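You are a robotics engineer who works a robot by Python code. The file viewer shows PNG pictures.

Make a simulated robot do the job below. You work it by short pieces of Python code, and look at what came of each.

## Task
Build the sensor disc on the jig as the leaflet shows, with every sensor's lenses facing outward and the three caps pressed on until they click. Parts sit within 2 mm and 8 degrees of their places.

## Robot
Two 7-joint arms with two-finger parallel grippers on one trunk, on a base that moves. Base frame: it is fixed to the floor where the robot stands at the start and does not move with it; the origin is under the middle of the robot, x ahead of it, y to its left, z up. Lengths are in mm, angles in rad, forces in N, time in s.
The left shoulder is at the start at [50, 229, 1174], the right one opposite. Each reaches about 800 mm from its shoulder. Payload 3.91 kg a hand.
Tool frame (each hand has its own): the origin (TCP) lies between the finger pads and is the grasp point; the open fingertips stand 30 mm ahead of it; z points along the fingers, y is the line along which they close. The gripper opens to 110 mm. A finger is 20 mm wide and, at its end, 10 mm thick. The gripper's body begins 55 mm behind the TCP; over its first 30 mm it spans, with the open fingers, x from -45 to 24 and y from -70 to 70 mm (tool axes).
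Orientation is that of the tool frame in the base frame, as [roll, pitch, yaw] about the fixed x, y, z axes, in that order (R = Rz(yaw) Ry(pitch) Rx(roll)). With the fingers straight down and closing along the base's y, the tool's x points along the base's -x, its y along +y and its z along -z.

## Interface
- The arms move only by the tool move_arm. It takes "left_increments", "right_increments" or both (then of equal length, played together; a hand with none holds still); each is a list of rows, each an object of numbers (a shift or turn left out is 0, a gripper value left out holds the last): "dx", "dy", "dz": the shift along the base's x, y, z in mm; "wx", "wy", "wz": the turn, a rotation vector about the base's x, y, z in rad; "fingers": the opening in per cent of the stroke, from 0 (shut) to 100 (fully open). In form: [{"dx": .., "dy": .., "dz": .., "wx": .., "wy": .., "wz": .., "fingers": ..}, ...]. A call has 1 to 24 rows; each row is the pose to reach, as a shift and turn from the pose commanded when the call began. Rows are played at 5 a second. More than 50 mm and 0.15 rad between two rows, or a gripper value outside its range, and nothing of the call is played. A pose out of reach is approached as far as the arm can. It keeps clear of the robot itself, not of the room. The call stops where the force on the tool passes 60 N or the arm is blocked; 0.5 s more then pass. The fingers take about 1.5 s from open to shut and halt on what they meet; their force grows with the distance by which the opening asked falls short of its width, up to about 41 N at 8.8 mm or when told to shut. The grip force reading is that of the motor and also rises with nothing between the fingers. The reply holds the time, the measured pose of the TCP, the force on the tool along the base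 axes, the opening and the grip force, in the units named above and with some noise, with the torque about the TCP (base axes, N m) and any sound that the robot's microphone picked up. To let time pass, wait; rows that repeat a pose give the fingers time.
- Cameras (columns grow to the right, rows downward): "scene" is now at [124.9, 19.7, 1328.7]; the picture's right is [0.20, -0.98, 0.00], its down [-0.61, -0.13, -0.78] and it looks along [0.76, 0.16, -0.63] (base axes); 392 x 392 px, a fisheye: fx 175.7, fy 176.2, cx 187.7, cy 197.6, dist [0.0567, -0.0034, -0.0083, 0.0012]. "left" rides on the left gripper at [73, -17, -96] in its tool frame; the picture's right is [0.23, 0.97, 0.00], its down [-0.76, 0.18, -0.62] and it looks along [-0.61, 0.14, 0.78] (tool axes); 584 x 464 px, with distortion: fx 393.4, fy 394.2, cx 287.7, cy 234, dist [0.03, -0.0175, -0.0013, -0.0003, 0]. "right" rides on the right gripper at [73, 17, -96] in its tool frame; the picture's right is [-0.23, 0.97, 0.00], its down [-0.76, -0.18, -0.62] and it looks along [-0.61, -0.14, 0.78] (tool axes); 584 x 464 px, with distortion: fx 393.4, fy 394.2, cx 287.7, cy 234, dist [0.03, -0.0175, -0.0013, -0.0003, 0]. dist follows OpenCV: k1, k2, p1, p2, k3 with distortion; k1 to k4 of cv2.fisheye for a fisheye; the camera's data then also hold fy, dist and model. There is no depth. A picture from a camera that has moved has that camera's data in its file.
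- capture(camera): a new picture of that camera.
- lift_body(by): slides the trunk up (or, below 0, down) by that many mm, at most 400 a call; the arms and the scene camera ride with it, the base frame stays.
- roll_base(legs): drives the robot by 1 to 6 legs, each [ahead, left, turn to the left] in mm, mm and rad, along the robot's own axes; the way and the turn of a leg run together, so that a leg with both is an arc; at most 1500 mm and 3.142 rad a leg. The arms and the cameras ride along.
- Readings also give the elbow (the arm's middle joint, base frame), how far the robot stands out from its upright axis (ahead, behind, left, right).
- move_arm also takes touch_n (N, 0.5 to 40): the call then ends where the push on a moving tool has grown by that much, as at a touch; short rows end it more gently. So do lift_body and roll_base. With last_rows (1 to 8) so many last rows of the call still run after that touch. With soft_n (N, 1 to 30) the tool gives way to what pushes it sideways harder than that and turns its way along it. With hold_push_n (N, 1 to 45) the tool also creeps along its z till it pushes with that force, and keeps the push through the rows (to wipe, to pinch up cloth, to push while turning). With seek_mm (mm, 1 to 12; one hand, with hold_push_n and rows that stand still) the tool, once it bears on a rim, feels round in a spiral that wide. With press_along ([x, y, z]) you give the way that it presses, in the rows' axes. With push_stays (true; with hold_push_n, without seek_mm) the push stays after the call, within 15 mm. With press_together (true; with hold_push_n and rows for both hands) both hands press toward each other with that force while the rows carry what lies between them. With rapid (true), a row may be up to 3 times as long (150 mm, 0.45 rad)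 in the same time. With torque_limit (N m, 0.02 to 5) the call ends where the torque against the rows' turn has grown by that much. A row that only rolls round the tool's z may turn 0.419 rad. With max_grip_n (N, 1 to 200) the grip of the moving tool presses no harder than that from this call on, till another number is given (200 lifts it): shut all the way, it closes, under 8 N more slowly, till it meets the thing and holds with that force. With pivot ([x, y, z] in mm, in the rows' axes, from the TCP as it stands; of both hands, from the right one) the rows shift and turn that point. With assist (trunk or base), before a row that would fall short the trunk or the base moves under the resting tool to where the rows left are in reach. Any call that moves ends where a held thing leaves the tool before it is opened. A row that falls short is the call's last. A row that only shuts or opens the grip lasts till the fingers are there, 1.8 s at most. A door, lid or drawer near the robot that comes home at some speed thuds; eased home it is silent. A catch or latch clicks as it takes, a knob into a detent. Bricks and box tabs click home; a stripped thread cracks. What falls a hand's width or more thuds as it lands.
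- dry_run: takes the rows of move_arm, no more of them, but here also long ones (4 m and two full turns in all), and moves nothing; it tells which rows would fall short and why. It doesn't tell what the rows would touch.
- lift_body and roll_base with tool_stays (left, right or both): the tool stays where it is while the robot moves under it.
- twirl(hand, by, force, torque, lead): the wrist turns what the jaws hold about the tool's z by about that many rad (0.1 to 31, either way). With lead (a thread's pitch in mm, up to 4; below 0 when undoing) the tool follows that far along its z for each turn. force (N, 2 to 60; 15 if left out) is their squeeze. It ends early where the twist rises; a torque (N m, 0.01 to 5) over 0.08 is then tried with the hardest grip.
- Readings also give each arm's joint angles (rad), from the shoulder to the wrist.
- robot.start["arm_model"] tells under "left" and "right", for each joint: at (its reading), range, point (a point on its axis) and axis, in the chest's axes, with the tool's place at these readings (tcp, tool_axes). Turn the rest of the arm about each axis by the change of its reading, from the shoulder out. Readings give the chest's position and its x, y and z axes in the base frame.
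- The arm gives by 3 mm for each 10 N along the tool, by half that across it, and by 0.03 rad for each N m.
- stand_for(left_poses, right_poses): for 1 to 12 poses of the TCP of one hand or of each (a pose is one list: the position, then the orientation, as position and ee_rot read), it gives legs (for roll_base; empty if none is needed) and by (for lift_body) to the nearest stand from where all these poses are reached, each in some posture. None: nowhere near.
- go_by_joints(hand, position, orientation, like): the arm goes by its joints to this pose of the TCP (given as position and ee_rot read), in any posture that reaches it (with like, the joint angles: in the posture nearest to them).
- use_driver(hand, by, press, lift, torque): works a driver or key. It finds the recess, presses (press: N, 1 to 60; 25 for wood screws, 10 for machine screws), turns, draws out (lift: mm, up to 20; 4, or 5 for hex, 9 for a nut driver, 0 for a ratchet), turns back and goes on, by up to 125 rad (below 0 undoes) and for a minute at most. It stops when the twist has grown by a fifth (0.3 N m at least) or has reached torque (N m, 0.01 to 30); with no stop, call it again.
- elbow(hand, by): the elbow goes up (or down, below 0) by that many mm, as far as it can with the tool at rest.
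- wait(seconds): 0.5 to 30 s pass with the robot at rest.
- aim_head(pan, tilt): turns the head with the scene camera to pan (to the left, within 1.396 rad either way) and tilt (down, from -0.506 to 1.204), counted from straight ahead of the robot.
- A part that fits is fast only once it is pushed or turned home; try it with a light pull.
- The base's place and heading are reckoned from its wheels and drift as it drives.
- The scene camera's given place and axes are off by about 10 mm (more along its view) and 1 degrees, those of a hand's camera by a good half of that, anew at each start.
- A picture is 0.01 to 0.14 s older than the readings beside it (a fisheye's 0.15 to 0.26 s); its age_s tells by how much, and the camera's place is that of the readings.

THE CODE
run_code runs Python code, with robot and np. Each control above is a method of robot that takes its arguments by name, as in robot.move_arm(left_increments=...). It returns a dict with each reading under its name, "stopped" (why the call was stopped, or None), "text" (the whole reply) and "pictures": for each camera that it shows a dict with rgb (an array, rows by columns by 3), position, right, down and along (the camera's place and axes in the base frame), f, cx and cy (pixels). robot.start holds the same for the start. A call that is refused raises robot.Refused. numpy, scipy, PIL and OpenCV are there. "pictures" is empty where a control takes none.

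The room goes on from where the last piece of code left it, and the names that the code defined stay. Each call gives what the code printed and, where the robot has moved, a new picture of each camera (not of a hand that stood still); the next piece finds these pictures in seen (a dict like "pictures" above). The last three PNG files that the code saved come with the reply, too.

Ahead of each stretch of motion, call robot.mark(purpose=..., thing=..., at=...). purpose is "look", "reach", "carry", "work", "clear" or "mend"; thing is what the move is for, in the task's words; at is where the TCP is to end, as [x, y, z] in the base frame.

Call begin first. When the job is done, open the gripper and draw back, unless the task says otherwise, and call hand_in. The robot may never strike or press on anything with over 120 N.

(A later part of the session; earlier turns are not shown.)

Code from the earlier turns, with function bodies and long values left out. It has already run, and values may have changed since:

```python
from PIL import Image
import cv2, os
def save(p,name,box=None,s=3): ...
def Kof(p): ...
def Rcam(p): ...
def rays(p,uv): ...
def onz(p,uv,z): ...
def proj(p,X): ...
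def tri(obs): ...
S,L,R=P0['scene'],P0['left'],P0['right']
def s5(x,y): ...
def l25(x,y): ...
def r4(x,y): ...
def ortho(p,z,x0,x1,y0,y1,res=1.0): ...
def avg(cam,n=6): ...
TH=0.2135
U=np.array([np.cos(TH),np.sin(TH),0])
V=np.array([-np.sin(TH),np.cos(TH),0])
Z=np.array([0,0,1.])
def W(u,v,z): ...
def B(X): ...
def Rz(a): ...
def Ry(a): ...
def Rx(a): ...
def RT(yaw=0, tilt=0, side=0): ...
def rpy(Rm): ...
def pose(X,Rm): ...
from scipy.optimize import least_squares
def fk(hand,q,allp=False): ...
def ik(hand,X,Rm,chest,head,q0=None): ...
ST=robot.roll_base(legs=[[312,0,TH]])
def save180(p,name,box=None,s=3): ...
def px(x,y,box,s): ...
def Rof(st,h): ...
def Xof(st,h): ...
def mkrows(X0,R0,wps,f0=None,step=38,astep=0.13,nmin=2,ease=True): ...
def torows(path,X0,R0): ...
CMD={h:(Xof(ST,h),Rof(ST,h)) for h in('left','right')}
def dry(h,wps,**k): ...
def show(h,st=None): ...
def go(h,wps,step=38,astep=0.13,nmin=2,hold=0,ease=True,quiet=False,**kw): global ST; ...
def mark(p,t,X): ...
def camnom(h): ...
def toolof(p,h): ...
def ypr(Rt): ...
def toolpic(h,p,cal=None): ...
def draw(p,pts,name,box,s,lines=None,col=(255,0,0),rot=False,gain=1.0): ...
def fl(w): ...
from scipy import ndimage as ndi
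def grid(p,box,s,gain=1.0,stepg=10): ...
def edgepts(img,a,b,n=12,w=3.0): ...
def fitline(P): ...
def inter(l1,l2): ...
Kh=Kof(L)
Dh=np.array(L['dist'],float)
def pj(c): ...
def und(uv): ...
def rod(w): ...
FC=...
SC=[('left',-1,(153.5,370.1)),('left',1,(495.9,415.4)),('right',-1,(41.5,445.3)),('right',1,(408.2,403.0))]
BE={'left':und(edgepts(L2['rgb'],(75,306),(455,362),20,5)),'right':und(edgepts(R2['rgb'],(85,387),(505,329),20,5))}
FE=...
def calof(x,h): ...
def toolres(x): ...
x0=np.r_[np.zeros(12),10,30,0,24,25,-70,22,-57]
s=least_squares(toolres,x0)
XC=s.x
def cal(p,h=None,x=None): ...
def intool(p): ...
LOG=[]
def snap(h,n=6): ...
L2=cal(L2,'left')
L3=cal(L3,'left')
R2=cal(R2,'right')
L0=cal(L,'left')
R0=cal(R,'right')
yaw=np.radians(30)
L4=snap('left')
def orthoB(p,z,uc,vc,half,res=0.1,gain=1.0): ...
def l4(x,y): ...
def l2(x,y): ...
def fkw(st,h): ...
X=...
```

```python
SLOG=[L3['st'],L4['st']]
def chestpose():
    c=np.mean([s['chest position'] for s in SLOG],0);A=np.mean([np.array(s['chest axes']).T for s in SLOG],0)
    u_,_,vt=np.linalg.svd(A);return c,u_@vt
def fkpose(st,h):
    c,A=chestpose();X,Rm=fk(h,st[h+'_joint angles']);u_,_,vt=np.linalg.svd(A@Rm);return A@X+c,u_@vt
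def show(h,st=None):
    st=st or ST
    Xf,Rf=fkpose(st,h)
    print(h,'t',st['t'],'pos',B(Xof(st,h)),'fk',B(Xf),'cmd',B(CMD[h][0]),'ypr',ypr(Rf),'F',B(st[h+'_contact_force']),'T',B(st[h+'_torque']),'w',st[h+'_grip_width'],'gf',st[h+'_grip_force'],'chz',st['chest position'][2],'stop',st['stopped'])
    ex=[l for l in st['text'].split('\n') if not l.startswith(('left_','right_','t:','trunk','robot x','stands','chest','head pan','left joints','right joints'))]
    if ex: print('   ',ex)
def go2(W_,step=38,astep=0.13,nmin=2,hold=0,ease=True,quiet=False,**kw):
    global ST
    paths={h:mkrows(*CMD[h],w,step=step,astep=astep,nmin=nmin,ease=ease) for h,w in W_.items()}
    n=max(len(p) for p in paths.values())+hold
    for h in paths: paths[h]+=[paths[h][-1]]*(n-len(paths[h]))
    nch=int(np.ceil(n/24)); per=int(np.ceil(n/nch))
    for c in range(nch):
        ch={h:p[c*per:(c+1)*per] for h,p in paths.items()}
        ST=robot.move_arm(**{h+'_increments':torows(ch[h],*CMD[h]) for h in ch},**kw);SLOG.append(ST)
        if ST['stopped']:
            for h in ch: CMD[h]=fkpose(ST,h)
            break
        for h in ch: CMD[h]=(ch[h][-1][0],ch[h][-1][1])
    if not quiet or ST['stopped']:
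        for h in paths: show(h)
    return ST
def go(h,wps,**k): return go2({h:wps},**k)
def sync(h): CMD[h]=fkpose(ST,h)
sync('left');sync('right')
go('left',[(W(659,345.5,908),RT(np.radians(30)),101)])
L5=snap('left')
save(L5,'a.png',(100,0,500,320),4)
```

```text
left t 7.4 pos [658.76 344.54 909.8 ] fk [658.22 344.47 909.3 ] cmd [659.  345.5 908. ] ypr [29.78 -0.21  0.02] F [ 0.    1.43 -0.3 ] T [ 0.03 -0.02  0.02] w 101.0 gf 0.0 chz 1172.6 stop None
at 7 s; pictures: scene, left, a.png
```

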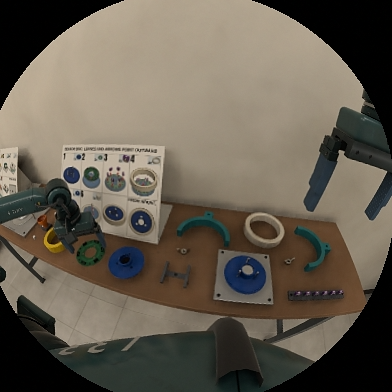

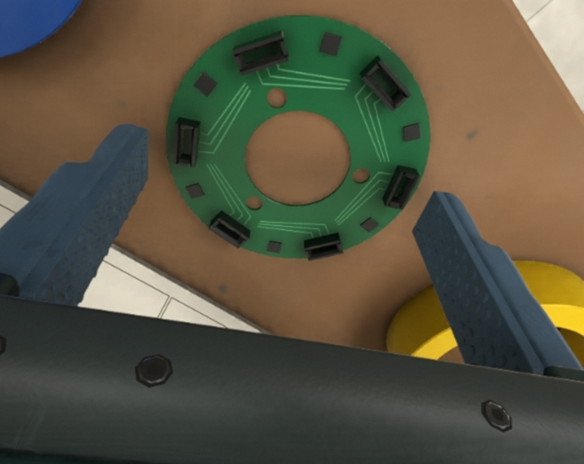

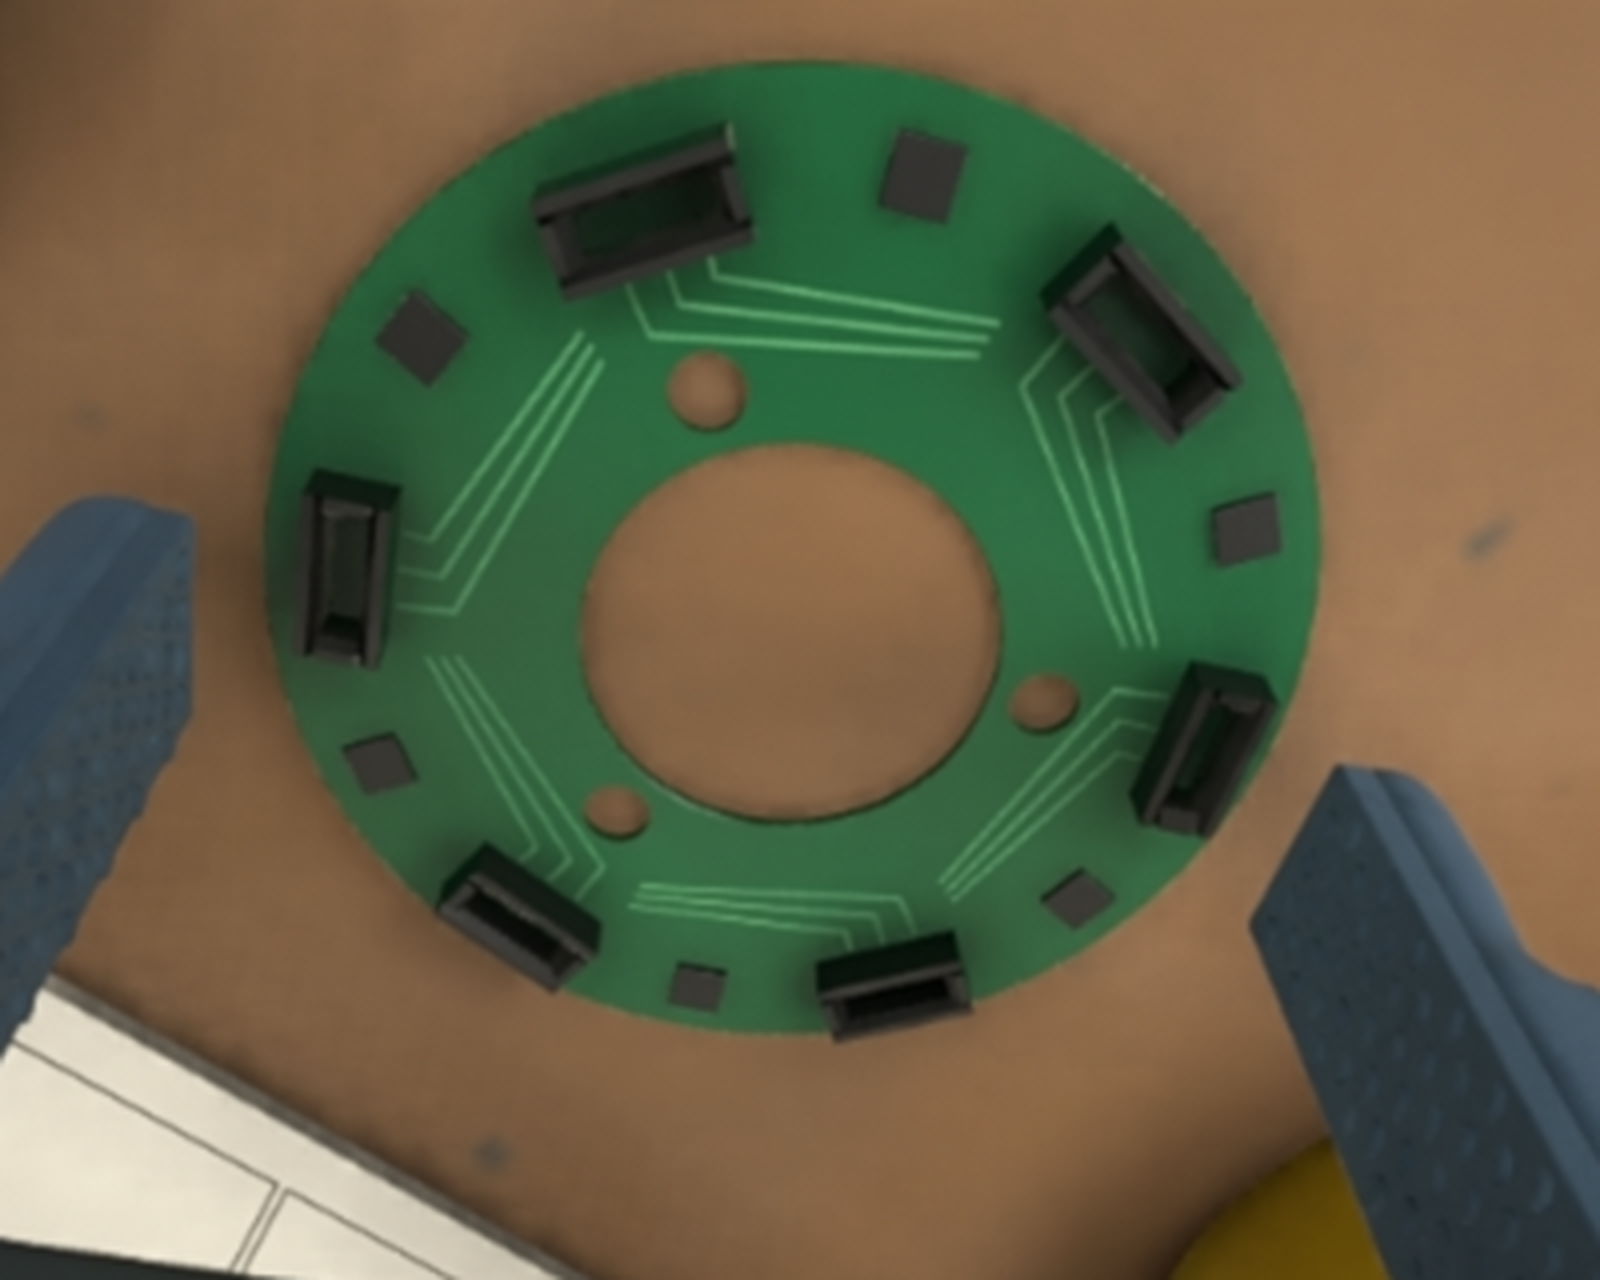

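```python
def refk(p):
    p['X'],p['Rt']=fkpose(p['st'],p['hand']);p.update(cal(p));return p
def snap(h,n=6):
    p=cal(avg(h,n),h);p['st']=ST;p['cmd']=CMD[h];p['Xr']=p['X'];p['Rr']=p['Rt'];refk(p);LOG.append(p);return p
L2['st']=robot.start;R2['st']=robot.start
for p in(L2,R2,L3,L4,L5): refk(p)
def circ(r,z,n=72,c=(0,0),a0=0,a1=2*np.pi):
    a=np.linspace(a0,a1,n);return np.c_[c[0]+r*np.cos(a),c[1]+r*np.sin(a),np.full(n,z)]
def seg(a,b,n=6,m=0.15): 
    t=np.linspace(m,1-m,n)[:,None];return np.array(a,float)*(1-t)+np.array(b,float)*t
def P2(p,X): return pj((np.atleast_2d(X)-p['position'])@Rcam(p))
def findedges(p,curves,w=3.0,thr=3.0,mask=None,gain=1.0):
    """curves: list of Nx3; returns per-point (target uv, normal, weight)"""
    I=255*(p['rgb']/255.)**(1/gain);ss=np.arange(-w,w+.01,.125);T=[];N=[];Wt=[]
    for c in curves:
        uv=P2(p,c);t=np.gradient(uv,axis=0);t/=np.linalg.norm(t,axis=1,keepdims=True)+1e-9;n=np.c_[-t[:,1],t[:,0]]
        s2=np.arange(-w-2,w+2.01,.125)
        P=uv[:,None]+s2[None,:,None]*n[:,None]
        v=np.stack([ndi.map_coordinates(I[...,j],[P[...,1],P[...,0]],order=1,mode='nearest') for j in range(3)],-1)
        g=np.linalg.norm(ndi.gaussian_filter1d(v,4,axis=1,order=1,mode='nearest'),axis=-1)[:,16:-16]*8
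        k=np.argmax(g*np.exp(-.5*(ss/(w*1.0))**2),1);gm=g[np.arange(len(k)),k]
        ok=(gm>thr)&(k>0)&(k<len(ss)-1)&(uv[:,0]>2)&(uv[:,0]<581)&(uv[:,1]>2)&(uv[:,1]<461)
        if mask is not None: ok&=~mask[np.clip(uv[:,1].astype(int),0,463),np.clip(uv[:,0].astype(int),0,583)]
        T.append(uv+ss[k][:,None]*n);N.append(n);Wt.append(ok.astype(float))
    return np.vstack(T),np.vstack(N),np.concatenate(Wt)
def efit(views,model,x0,ws=(5,3,2,1.5),prior=None,thr=3.0,gain=1.0,verbose=True):
    """views: list of (pic,mask); model(x,i)->list of curves"""
    x=np.array(x0,float);x0=x.copy()
    for w in ws:
        E=[findedges(p,model(x,i),w,thr,m,gain) for i,(p,m) in enumerate(views)]
        def f(x):
            r=[((P2(p,np.vstack(model(x,i)))-E[i][0])*E[i][1]).sum(1)*E[i][2] for i,(p,m) in enumerate(views)]
            if prior is not None: r.append((x-x0)/np.array(prior)*0.3)
            return np.concatenate(r)
        s=least_squares(f,x,loss='soft_l1' if w>2 else 'cauchy',f_scale=0.5);x=s.x
    if verbose: print('fit',x,'n',int(sum(e[2].sum() for e in E)),'med',round(float(np.median(np.abs(s.fun[s.fun!=0]))),2))
    return x
def place(curves,x):
    # x: u,v,z,yaw,pitch,roll (deg) in bench frame
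    Rm=Rz(TH+np.radians(x[3]))
    if len(x)>4: Rm=Rm@Ry(np.radians(x[4]))@Rx(np.radians(x[5]))
    o=W(*x[:3]);return [c@Rm.T+o for c in curves]
def rect(x0,x1,y0,y1,z,n=5,m=.2): 
    c=[(x0,y0,z),(x1,y0,z),(x1,y1,z),(x0,y1,z)];return [seg(c[i],c[(i+1)%4],n,m) for i in range(4)]
R60=[Rz(np.radians(30*k)) for k in range(12)]
def pcbm(ro=52,ri=21.2,rh=27,dh=3.6,rc=45,hc=3,zc=0.8):
    cs=[circ(ro,0,90),circ(ri,0,40)]
    for k in range(3): cs.append(circ(dh,0,16,(rh,0))@R60[4*k].T)
    for k in range(6): cs+=[c@R60[2*k+1].T for c in rect(rc-hc,rc+hc,-hc,hc,zc,4)]
    return cs
xp=efit([(L4,None),(L5,None)],lambda x,i:place(pcbm(*x[6:]),x[:6]),[659,346,860,0,0,0,52,21.2,27,3.6,45,3,.8],ws=(6,4,2,1.5))
draw(L5,None,'a.png',(150,0,450,280),5,place(pcbm(*xp[6:]),xp[:6]),gain=1.6);
for p in(L2,L4,L5): efit([(p,None)],lambda x,i:place(pcbm(*xp[6:]),x),xp[:6])
```

```text
fit [658.1  347.29 858.8   -0.18  -0.34   0.23  52.03  20.86  26.98   3.32  44.91   3.17   1.25] n 548 med 0.15
fit [659.41 346.33 857.24  -0.07  -0.12   0.2 ] n 171 med 0.13
fit [658.08 347.45 858.63  -0.16  -0.2    0.29] n 274 med 0.12
fit [658.12 347.18 858.92  -0.19  -0.37   0.2 ] n 274 med 0.24
at 7 s; pictures: a.png
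```

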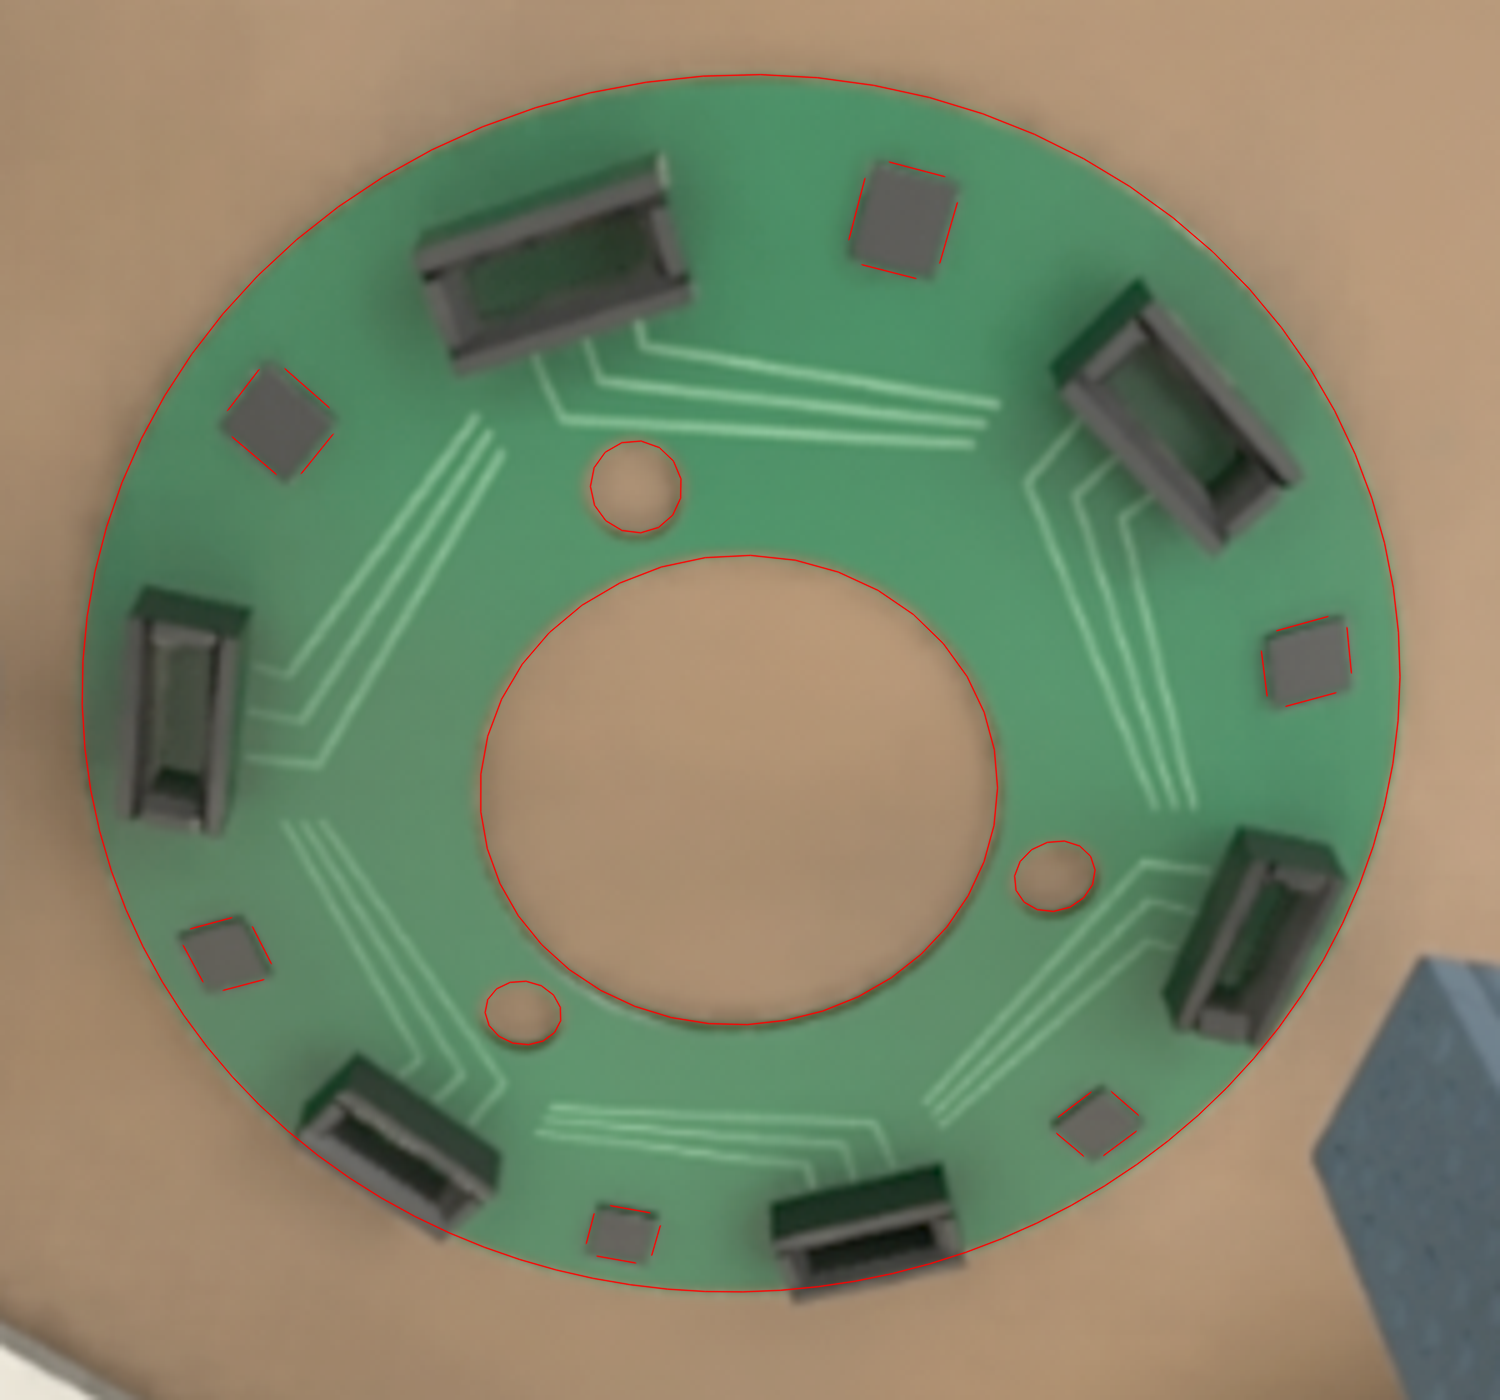

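```python
def loc(X,x):
    Rm=Rz(TH+np.radians(x[3]))
    if len(x)>4: Rm=Rm@Ry(np.radians(x[4]))@Rx(np.radians(x[5]))
    return (np.array(X)-W(*x[:3]))@Rm
def l5(x,y): return px(x,y,(150,0),5)
# (socket index k (60 deg each), radial sign, tangential sign, top?, pixel)
obs=[(1,-1,-1,0,(770,1206)),(1,-1,1,0,(944,1163)),(1,1,-1,1,(792,1302)),(1,1,1,1,(966,1263)),(1,-1,-1,1,(773,1246)),(1,-1,1,1,(951,1201)),
(0,-1,-1,0,(358,1052)),(0,-1,1,0,(502,1155)),(0,1,-1,1,(296,1143)),(0,1,1,1,(444,1241)),
(3,1,-1,0,(1143,278)),(3,-1,-1,0,(1050,368)),(3,1,1,1,(1303,477)),(3,-1,1,1,(1215,556)),
(4,1,-1,0,(665,150)),(4,1,1,0,(420,236)),(4,-1,1,1,(458,377)),(4,-1,-1,1,(694,298)),
(5,1,-1,0,(143,584)),(5,-1,-1,0,(252,606)),(5,1,1,1,(119,815)),(5,-1,1,1,(222,835)),
(2,-1,1,0,(1240,825)),(2,1,1,0,(1332,842)),(2,-1,-1,0,(1162,995)),(2,1,-1,1,(1258,1047))]
def f(x):
    return np.concatenate([P2(L5,place([np.array([[x[0]+i*x[1],j*x[2],x[3] if t else x[4]]])@R60[2*k].T],xp[:6])[0])[0]-l5(*uv) for k,i,j,t,uv in obs])
s=least_squares(f,[44,4,8.5,4,0]);print(s.x,s.fun)
```

```text
[43.46  3.02  5.05 11.63 -4.92] [  6.54  -8.36  -7.62  -4.62   7.1    4.96  -5.9    7.98   7.52   6.53  -5.87  10.55   6.14  -2.2   -5.44 -10.48   5.15   9.93  -5.88   2.61  17.32
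  24.13  22.7   18.5  -23.09 -21.76 -20.28 -23.42  -9.     2.56  12.18  -5.24   6.89  -1.27 -10.41   4.92   5.96   2.64  -0.16   1.74  -0.29  -0.46
  -4.42  -1.07  -4.34   0.42  -9.29  -0.08   2.17 -13.31   4.8    0.54]
at 7 s; pictures: none, as the robot has not moved
```

```python
obs=[(k,i,-j if k==3 else j,t,uv) for k,i,j,t,uv in obs]
s=least_squares(f,[44,4,8.5,4,0]);print(s.x,s.fun)
```

```text
[43.47  3.89  8.33  6.47  1.13] [-0.19 -0.16  0.07  0.29  0.17  0.26  0.44  0.27 -0.45 -0.76 -0.15  0.03 -0.29  0.18  0.16  0.22 -0.37 -0.35 -0.11  0.07 -1.09 -0.32 -0.26 -0.57
  0.21 -0.52 -0.48  0.01 -0.81  0.54  0.46 -0.56 -0.18 -0.42  0.28  0.03  0.77  0.11  0.1   0.45  0.04  0.16 -0.21  0.35 -0.03  0.1  -0.41  0.59
  0.07  0.12  0.68  0.22]
at 7 s; pictures: none, as the robot has not moved
```

```python
sync('left')
go('left',[(W(658.1,347.2,900),RT(np.radians(29.85))),(W(658.1,347.2,890.7),RT(np.radians(29.85)))],step=5,touch_n=4)
L6=snap('left')
PD=xp[6:]
x6=efit([(L6,None)],lambda x,i:place(pcbm(*PD),x),xp[:6])
def totool(p,X): return (np.array(X)-p['X'])@p['Rt']
print('pcb in tool',totool(L6,W(*x6[:3])))
save(L6,'a.png',(80,0,500,320),3.5)
```

```text
left t 8.7 pos [659.26 347.81 891.  ] fk [658.25 347.4  891.46] cmd [658.1 347.2 890.7] ypr [29.78  0.03 -0.38] F [-0.34 -0.64  0.7 ] T [ 0.    0.   -0.03] w 101.0 gf 0.0 chz 1172.6 stop None
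fit [657.72 346.61 858.49  -0.18  -0.17   0.27] n 274 med 0.23
pcb in tool [ 0.83 -0.2  32.97]
at 9 s; pictures: scene, left, a.png
```

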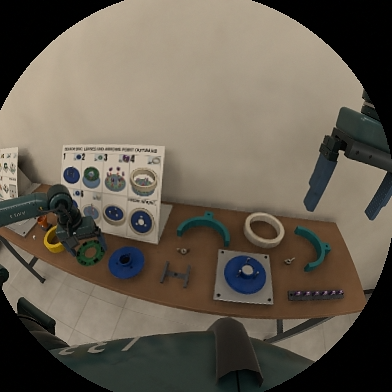

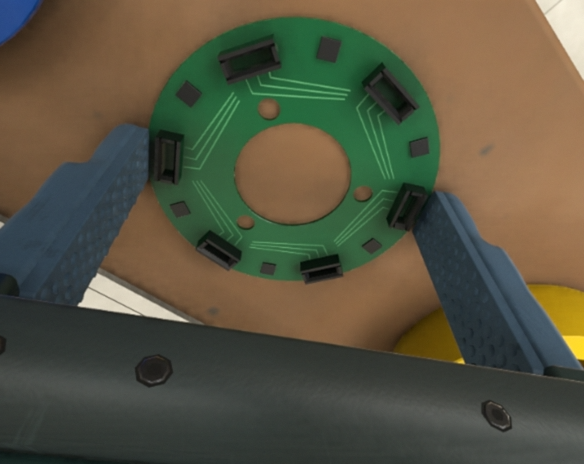

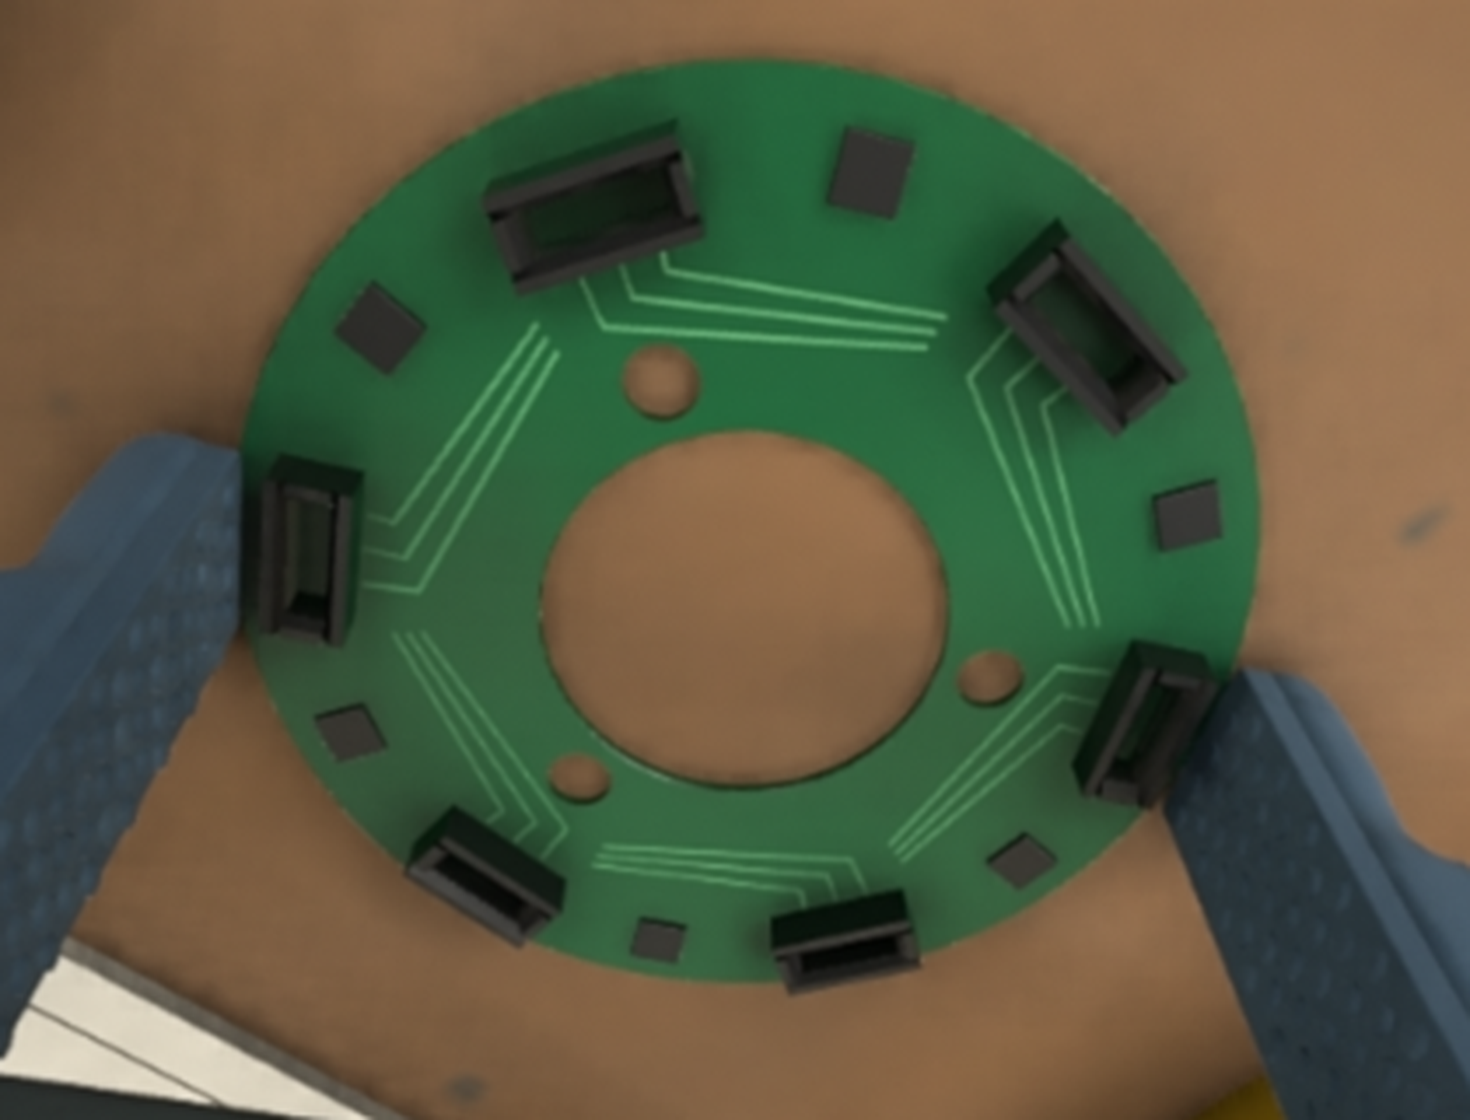

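```python
def rel(h,rows,**kw):
    """rows: list of (du,dv,dz[,fingers mm]) in bench axes, cumulative"""
    global ST
    X0,R0=CMD[h];path=[(X0+W(*r[:3]),R0,r[3] if len(r)>3 else None) for r in rows]
    ST=robot.move_arm(**{h+'_increments':torows(path,X0,R0)},**kw);SLOG.append(ST)
    if ST['stopped'] or 'hold_push_n' in kw or 'soft_n' in kw: sync(h)
    else: CMD[h]=(path[-1][0],R0)
    show(h);return ST
rel('left',[(-.3,-.2,-1.3),(-.3,-.2,-1.3,0),(-.3,-.2,-1.3,0)],max_grip_n=20)
L7=snap('left')
x7=efit([(L7,None)],lambda x,i:place(pcbm(*PD),x),x6)
print('pcb in tool',totool(L7,W(*x7[:3])))
# jig from the right camera
def r2(x,y): return px(x,y,(250,0),5)
for nm,a,b,c in [('p-120',(490,368),(229,702),(1143,370)),('p120',(744,299),(327,702),(1281,327)),('p0',(636,543),(296,760),(1231,418))]:
    X,e=tri([(R2,r2(*a)),(L0,l25(*b)),(R0,r4(*c))]);print(nm,B(X),e)
print(B(onz(R2,[r2(*a) for a in [(329,710),(191,63),(929,572)]],870)))
```

```text
left t 9.8 pos [659.4  347.48 890.7 ] fk [659.   347.67 891.36] cmd [657.8 347.  889.4] ypr [29.8  -0.17 -0.04] F [-0.3   0.99  4.7 ] T [-0.07  0.04 -0.03] w 94.2 gf 19.4 chz 1172.6 stop None
fit [658.3  347.43 858.6   -0.15  -0.28   0.25] n 269 med 0.24
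pcb in tool [ 0.83  0.16 32.75]
p-120 [ 670.7  -155.4   914.55] [2.3, 1.0, 1.7]
p120 [ 669.27 -109.04  914.87] [1.6, 0.4, 1.4]
p0 [ 709.19 -132.4   915.55] [1.9, 0.3, 2.1]
[[ 751.01 -201.82  870.  ]
 [ 614.98 -202.07  870.  ]
 [ 750.69  -65.53  870.  ]]
at 10 s; pictures: scene, left
```

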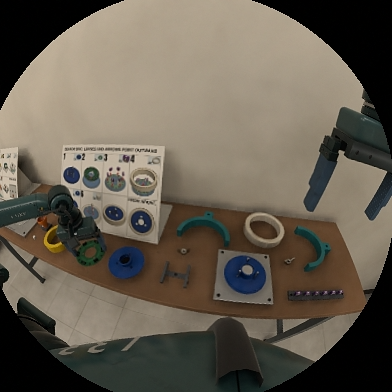

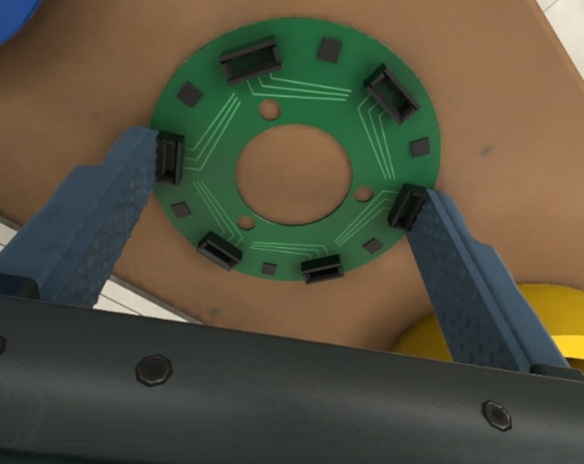

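```python
def r8(x,y): return px(x,y,(45,25),8)
print(B(onz(R2,[r8(*a) for a in [(1322,275),(1090,335),(863,394),(641,452),(422,511),(208,566)]],885)))
Y30=RT(np.radians(29.8))
mark("carry","circuit board",W(683,-134,912))
sync('left')
go('left',[(W(659,347.5,915),Y30)],step=12)
L8=snap('left')
x8=efit([(L8,None)],lambda x,i:place(pcbm(*PD),x),x7+np.r_[B(L8['X']-L7['X']),0,0,0])
print('pcb in tool',totool(L8,W(*x8[:3])))
if abs(totool(L8,W(*x8[:3]))[2]-32.8)<1.5:
    go2({'left':[(W(661,320,965),Y30),(W(670,200,985),Y30),(W(682,-90,985),Y30),(W(683.7,-133.6,962),Y30)],
         'right':[(W(618,-330,1180),RT(0)),(W(600,-400,1010),RT(0))]})
    L9=snap('left');R9=snap('right')
    save(L9,'a.png',(80,0,500,320),3.5);save(R9,'b.png',(100,0,584,260),3.3)
```

```text
[[ 633.75 -286.    885.  ]
 [ 633.65 -316.67  885.  ]
 [ 633.63 -347.34  885.  ]
 [ 633.67 -377.97  885.  ]
 [ 633.95 -408.94  885.  ]
 [ 633.94 -439.64  885.  ]]
left t 10.7 pos [659.7  347.92 914.4 ] fk [658.86 347.27 914.33] cmd [659.  347.5 915. ] ypr [29.8   0.5  -0.48] F [-0.17  0.14 -0.2 ] T [-0.    0.03 -0.01] w 94.2 gf 19.3 chz 1172.5 stop None
fit [658.   346.7  881.63  -0.16   0.    -0.45] n 269 med 0.26
pcb in tool [ 0.75  0.21 32.71]
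left t 14.1 pos [ 683.34 -134.85  960.6 ] fk [ 682.16 -134.02  959.86] cmd [ 683.7 -133.6  962. ] ypr [29.88  0.22 -0.28] F [-0.14 -0.17  1.  ] T [-0.01 -0.01  0.02] w 94.2 gf 19.7 chz 1174.4 stop None
right t 14.1 pos [ 600.5  -400.84 1011.1 ] fk [ 599.81 -400.92 1010.63] cmd [ 600. -400. 1010.] ypr [-0.1   0.16  0.08] F [ 0.43 -0.4   0.4 ] T [-0.03 -0.   -0.01] w 110.0 gf 0.1 chz 1174.4 stop None
at 14 s; pictures: scene, right, left, a.png, b.png
```

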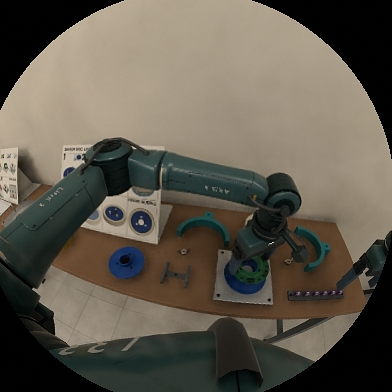

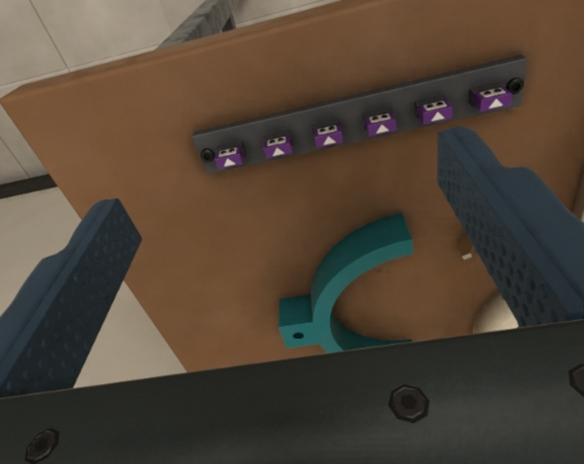

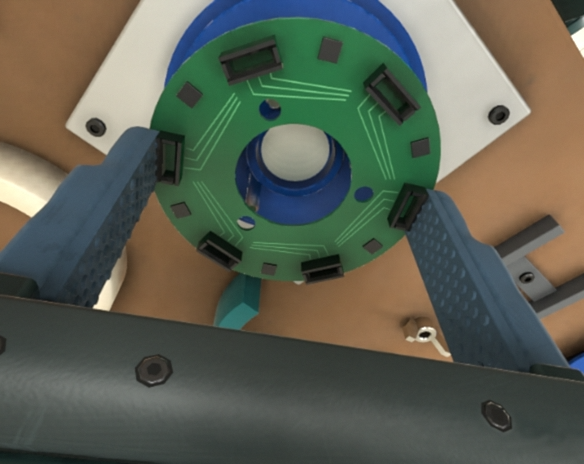

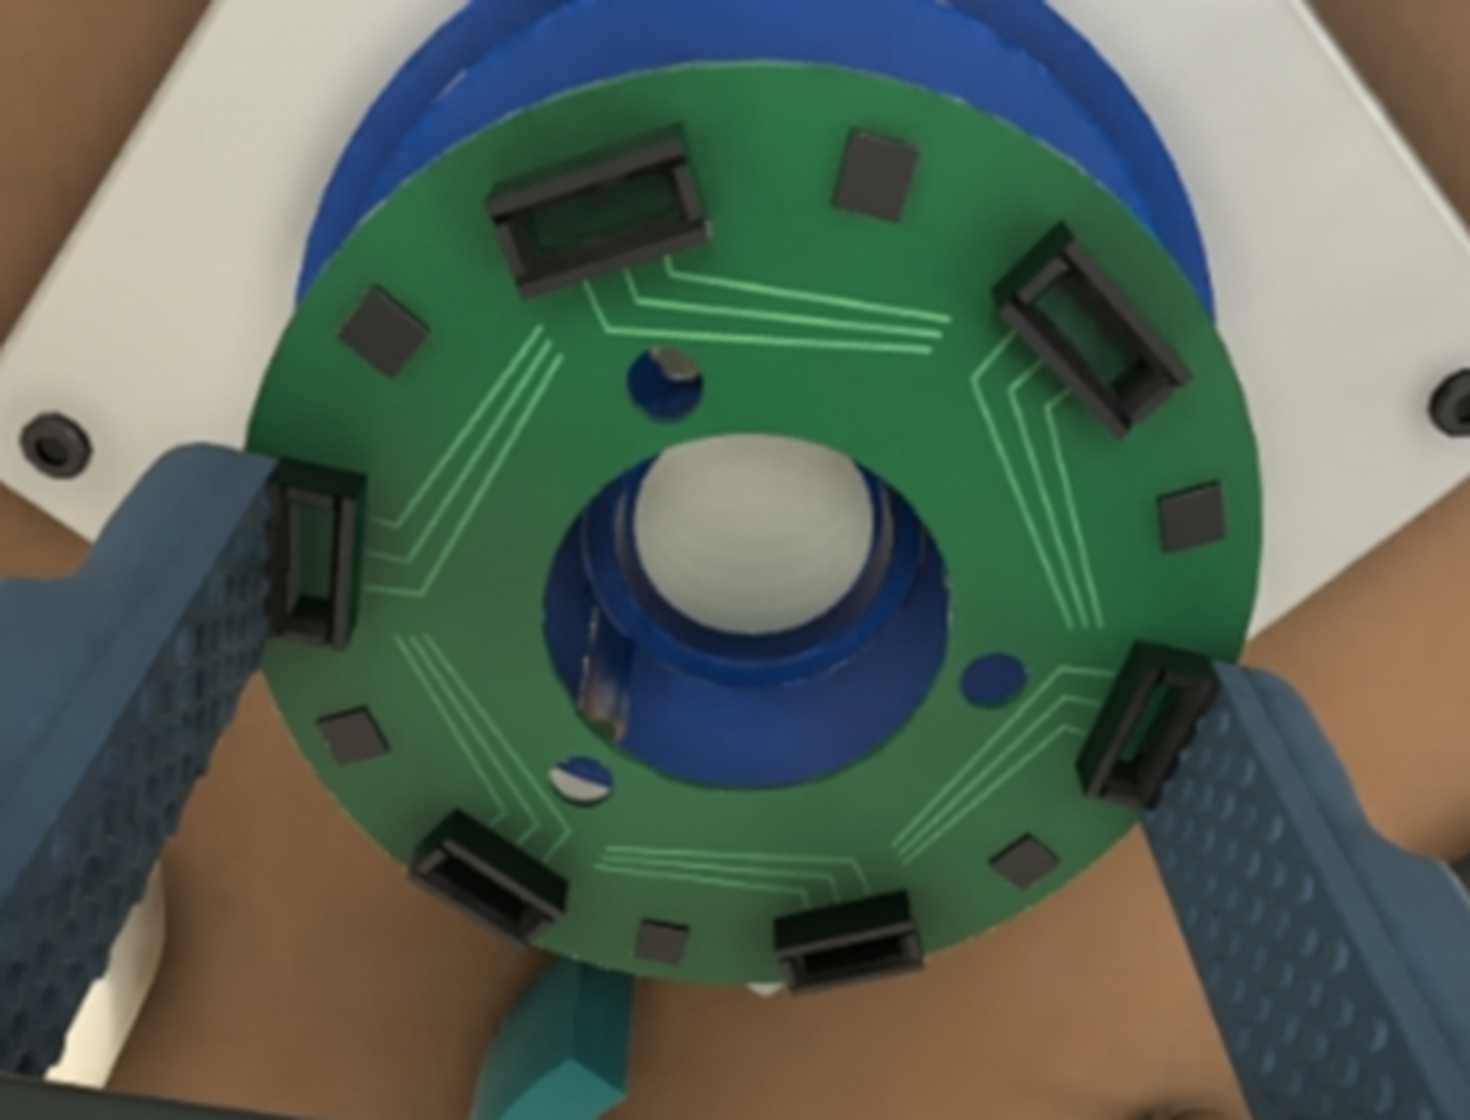

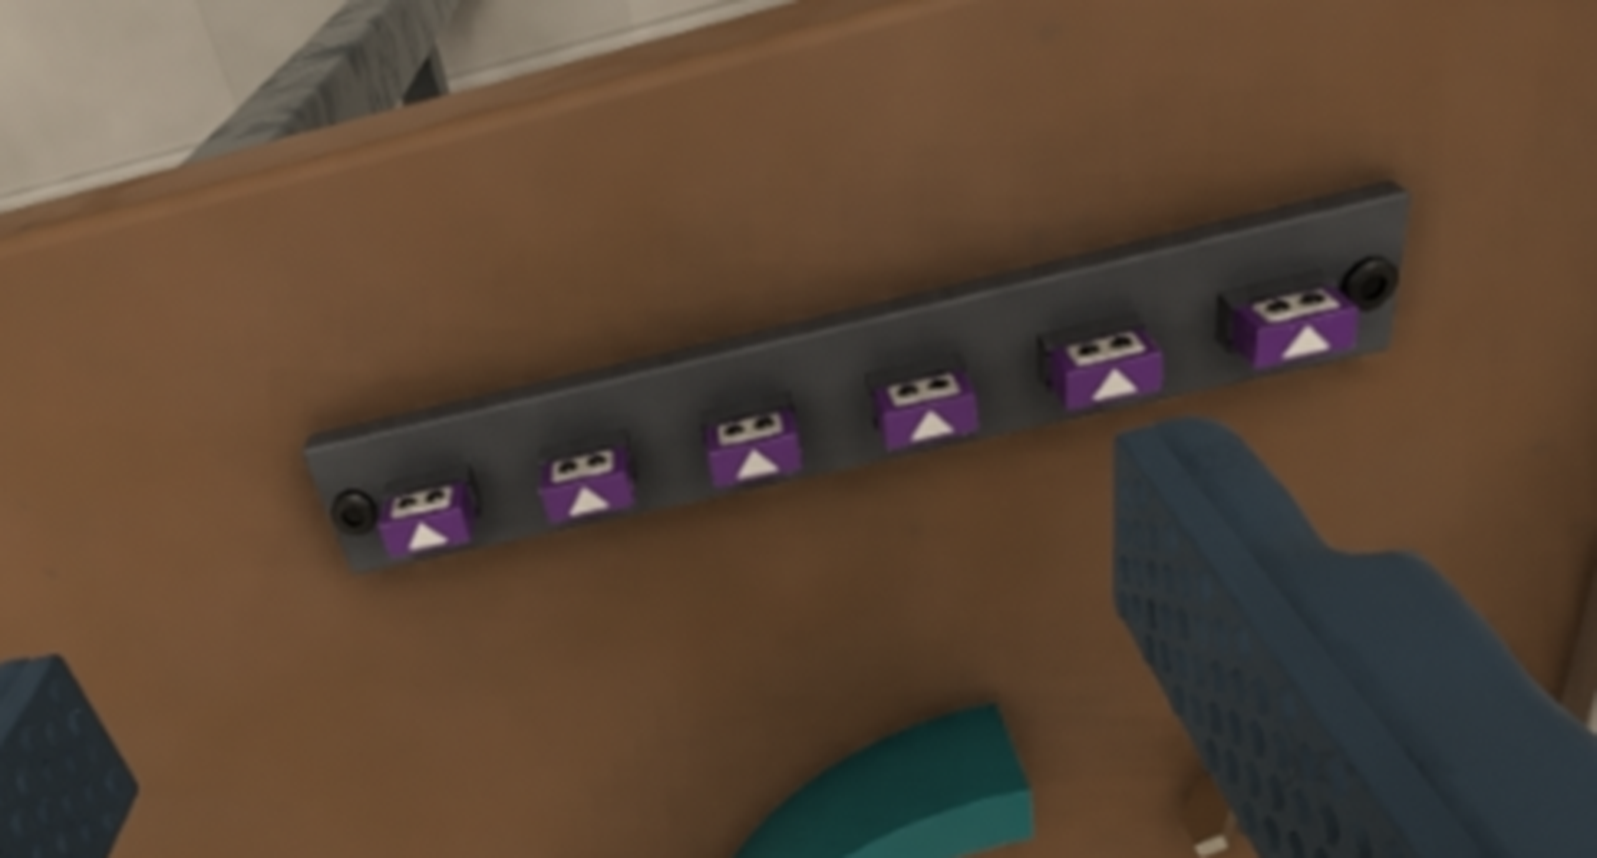

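```python
def tiles(items,name,h=12,s=10,cols=6,gain=1.3):
    ims=[]
    for nm,p,uv in items:
        c=(int(round(uv[0])),int(round(uv[1])));box=(c[0]-h,c[1]-h,c[0]+h+1,c[1]+h+1)
        im=draw(p,None,None,box,s,gain=gain).copy()
        cv2.drawMarker(im,(int((uv[0]-box[0]+.5)*s),int((uv[1]-box[1]+.5)*s)),(255,0,0),cv2.MARKER_CROSS,13,1)
        cv2.putText(im,'%s %.1f %.1f'%(nm,uv[0],uv[1]),(3,14),0,.45,(255,255,0));ims.append(im)
    while len(ims)%cols: ims.append(ims[0]*0)
    Image.fromarray(np.vstack([np.hstack(ims[i:i+cols]) for i in range(0,len(ims),cols)])).save(name)
def blob(p,uv,h=7,dark=True,ch=None,fill=True):
    c=(int(round(uv[0])),int(round(uv[1])));s=6
    I=p['rgb'].astype(np.float32);I=I.mean(2) if ch is None else I[...,ch]
    w=cv2.getRectSubPix(I,(2*h+1,2*h+1),c);w=cv2.resize(w,None,fx=s,fy=s,interpolation=cv2.INTER_CUBIC)
    if dark: w=-w
    bg=np.median(np.r_[w[0],w[-1],w[:,0],w[:,-1]]);m=len(w)//2;pk=np.percentile(w[m-2*s:m+2*s,m-2*s:m+2*s],80)
    b=w>(bg+pk)/2
    if fill:b=ndi.binary_fill_holes(b)
    lb,n=ndi.label(b);k=lb[m,m] or np.bincount(lb[m-2*s:m+2*s,m-2*s:m+2*s].ravel())[1:].argmax()+1
    y,x=ndi.center_of_mass(lb==k);return (c[0]-h+(x+.5)/s-.5,c[1]-h+(y+.5)/s-.5)
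OBS={}
def ob(n,p,uv): OBS.setdefault(n,[]).append((p,tuple(uv)))
ob('BL',L2,blob(L2,(70.5,44.5),9));ob('BL',L9,blob(L9,(95.5,127),13));ob('BL',R2,blob(R2,(435.3,114),6))
ob('nut',L2,blob(L2,(206,57),5));ob('nut',L9,blob(L9,(424.5,334),5));ob('nut',R2,blob(R2,(550,72.5),4))
ob('teal',R2,blob(R2,(147,221.7),6));ob('teal',R9,blob(R9,(298,335.5),7))
for i,(a,b) in enumerate(zip([(1322,275),(1090,335),(863,394),(641,452),(422,511),(208,566)],[(1306,346),(1115,387),(932,428),(757,466),(588,504),(427,539)])):
    ob('s%d'%i,R2,blob(R2,r8(*a),4,False,1));ob('s%d'%i,R9,blob(R9,px(*b,(100,0),3.3),7,False,1))
ob('m1',L4,blob(L4,l4(512,908),6));ob('m1',L5,blob(L5,l4(492,1153),8));ob('m1',L6,blob(L6,(213,311),9));ob('m1',L2,blob(L2,(521,130.5),5))
ob('m2',L4,blob(L4,l4(1208,430),7));ob('m2',L5,blob(L5,l4(1487,540),9));ob('m2',L6,blob(L6,(486,150),10))
ob('lf1',L2,blob(L2,(354.5,160),14,False));ob('lf1',L3,blob(L3,(55,26),19,False))
ob('lf2',L2,blob(L2,(353.5,177),6,False));ob('lf2',L3,blob(L3,(53,51),7,False))
ob('lf3',L2,blob(L2,(370,155.5),6,False));ob('lf3',L3,blob(L3,(77,21),7,False))
tiles([(n,p,uv) for n,o in OBS.items() for p,uv in o],'a.png',12,8,8)
```

```text
at 14 s; pictures: a.png
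```

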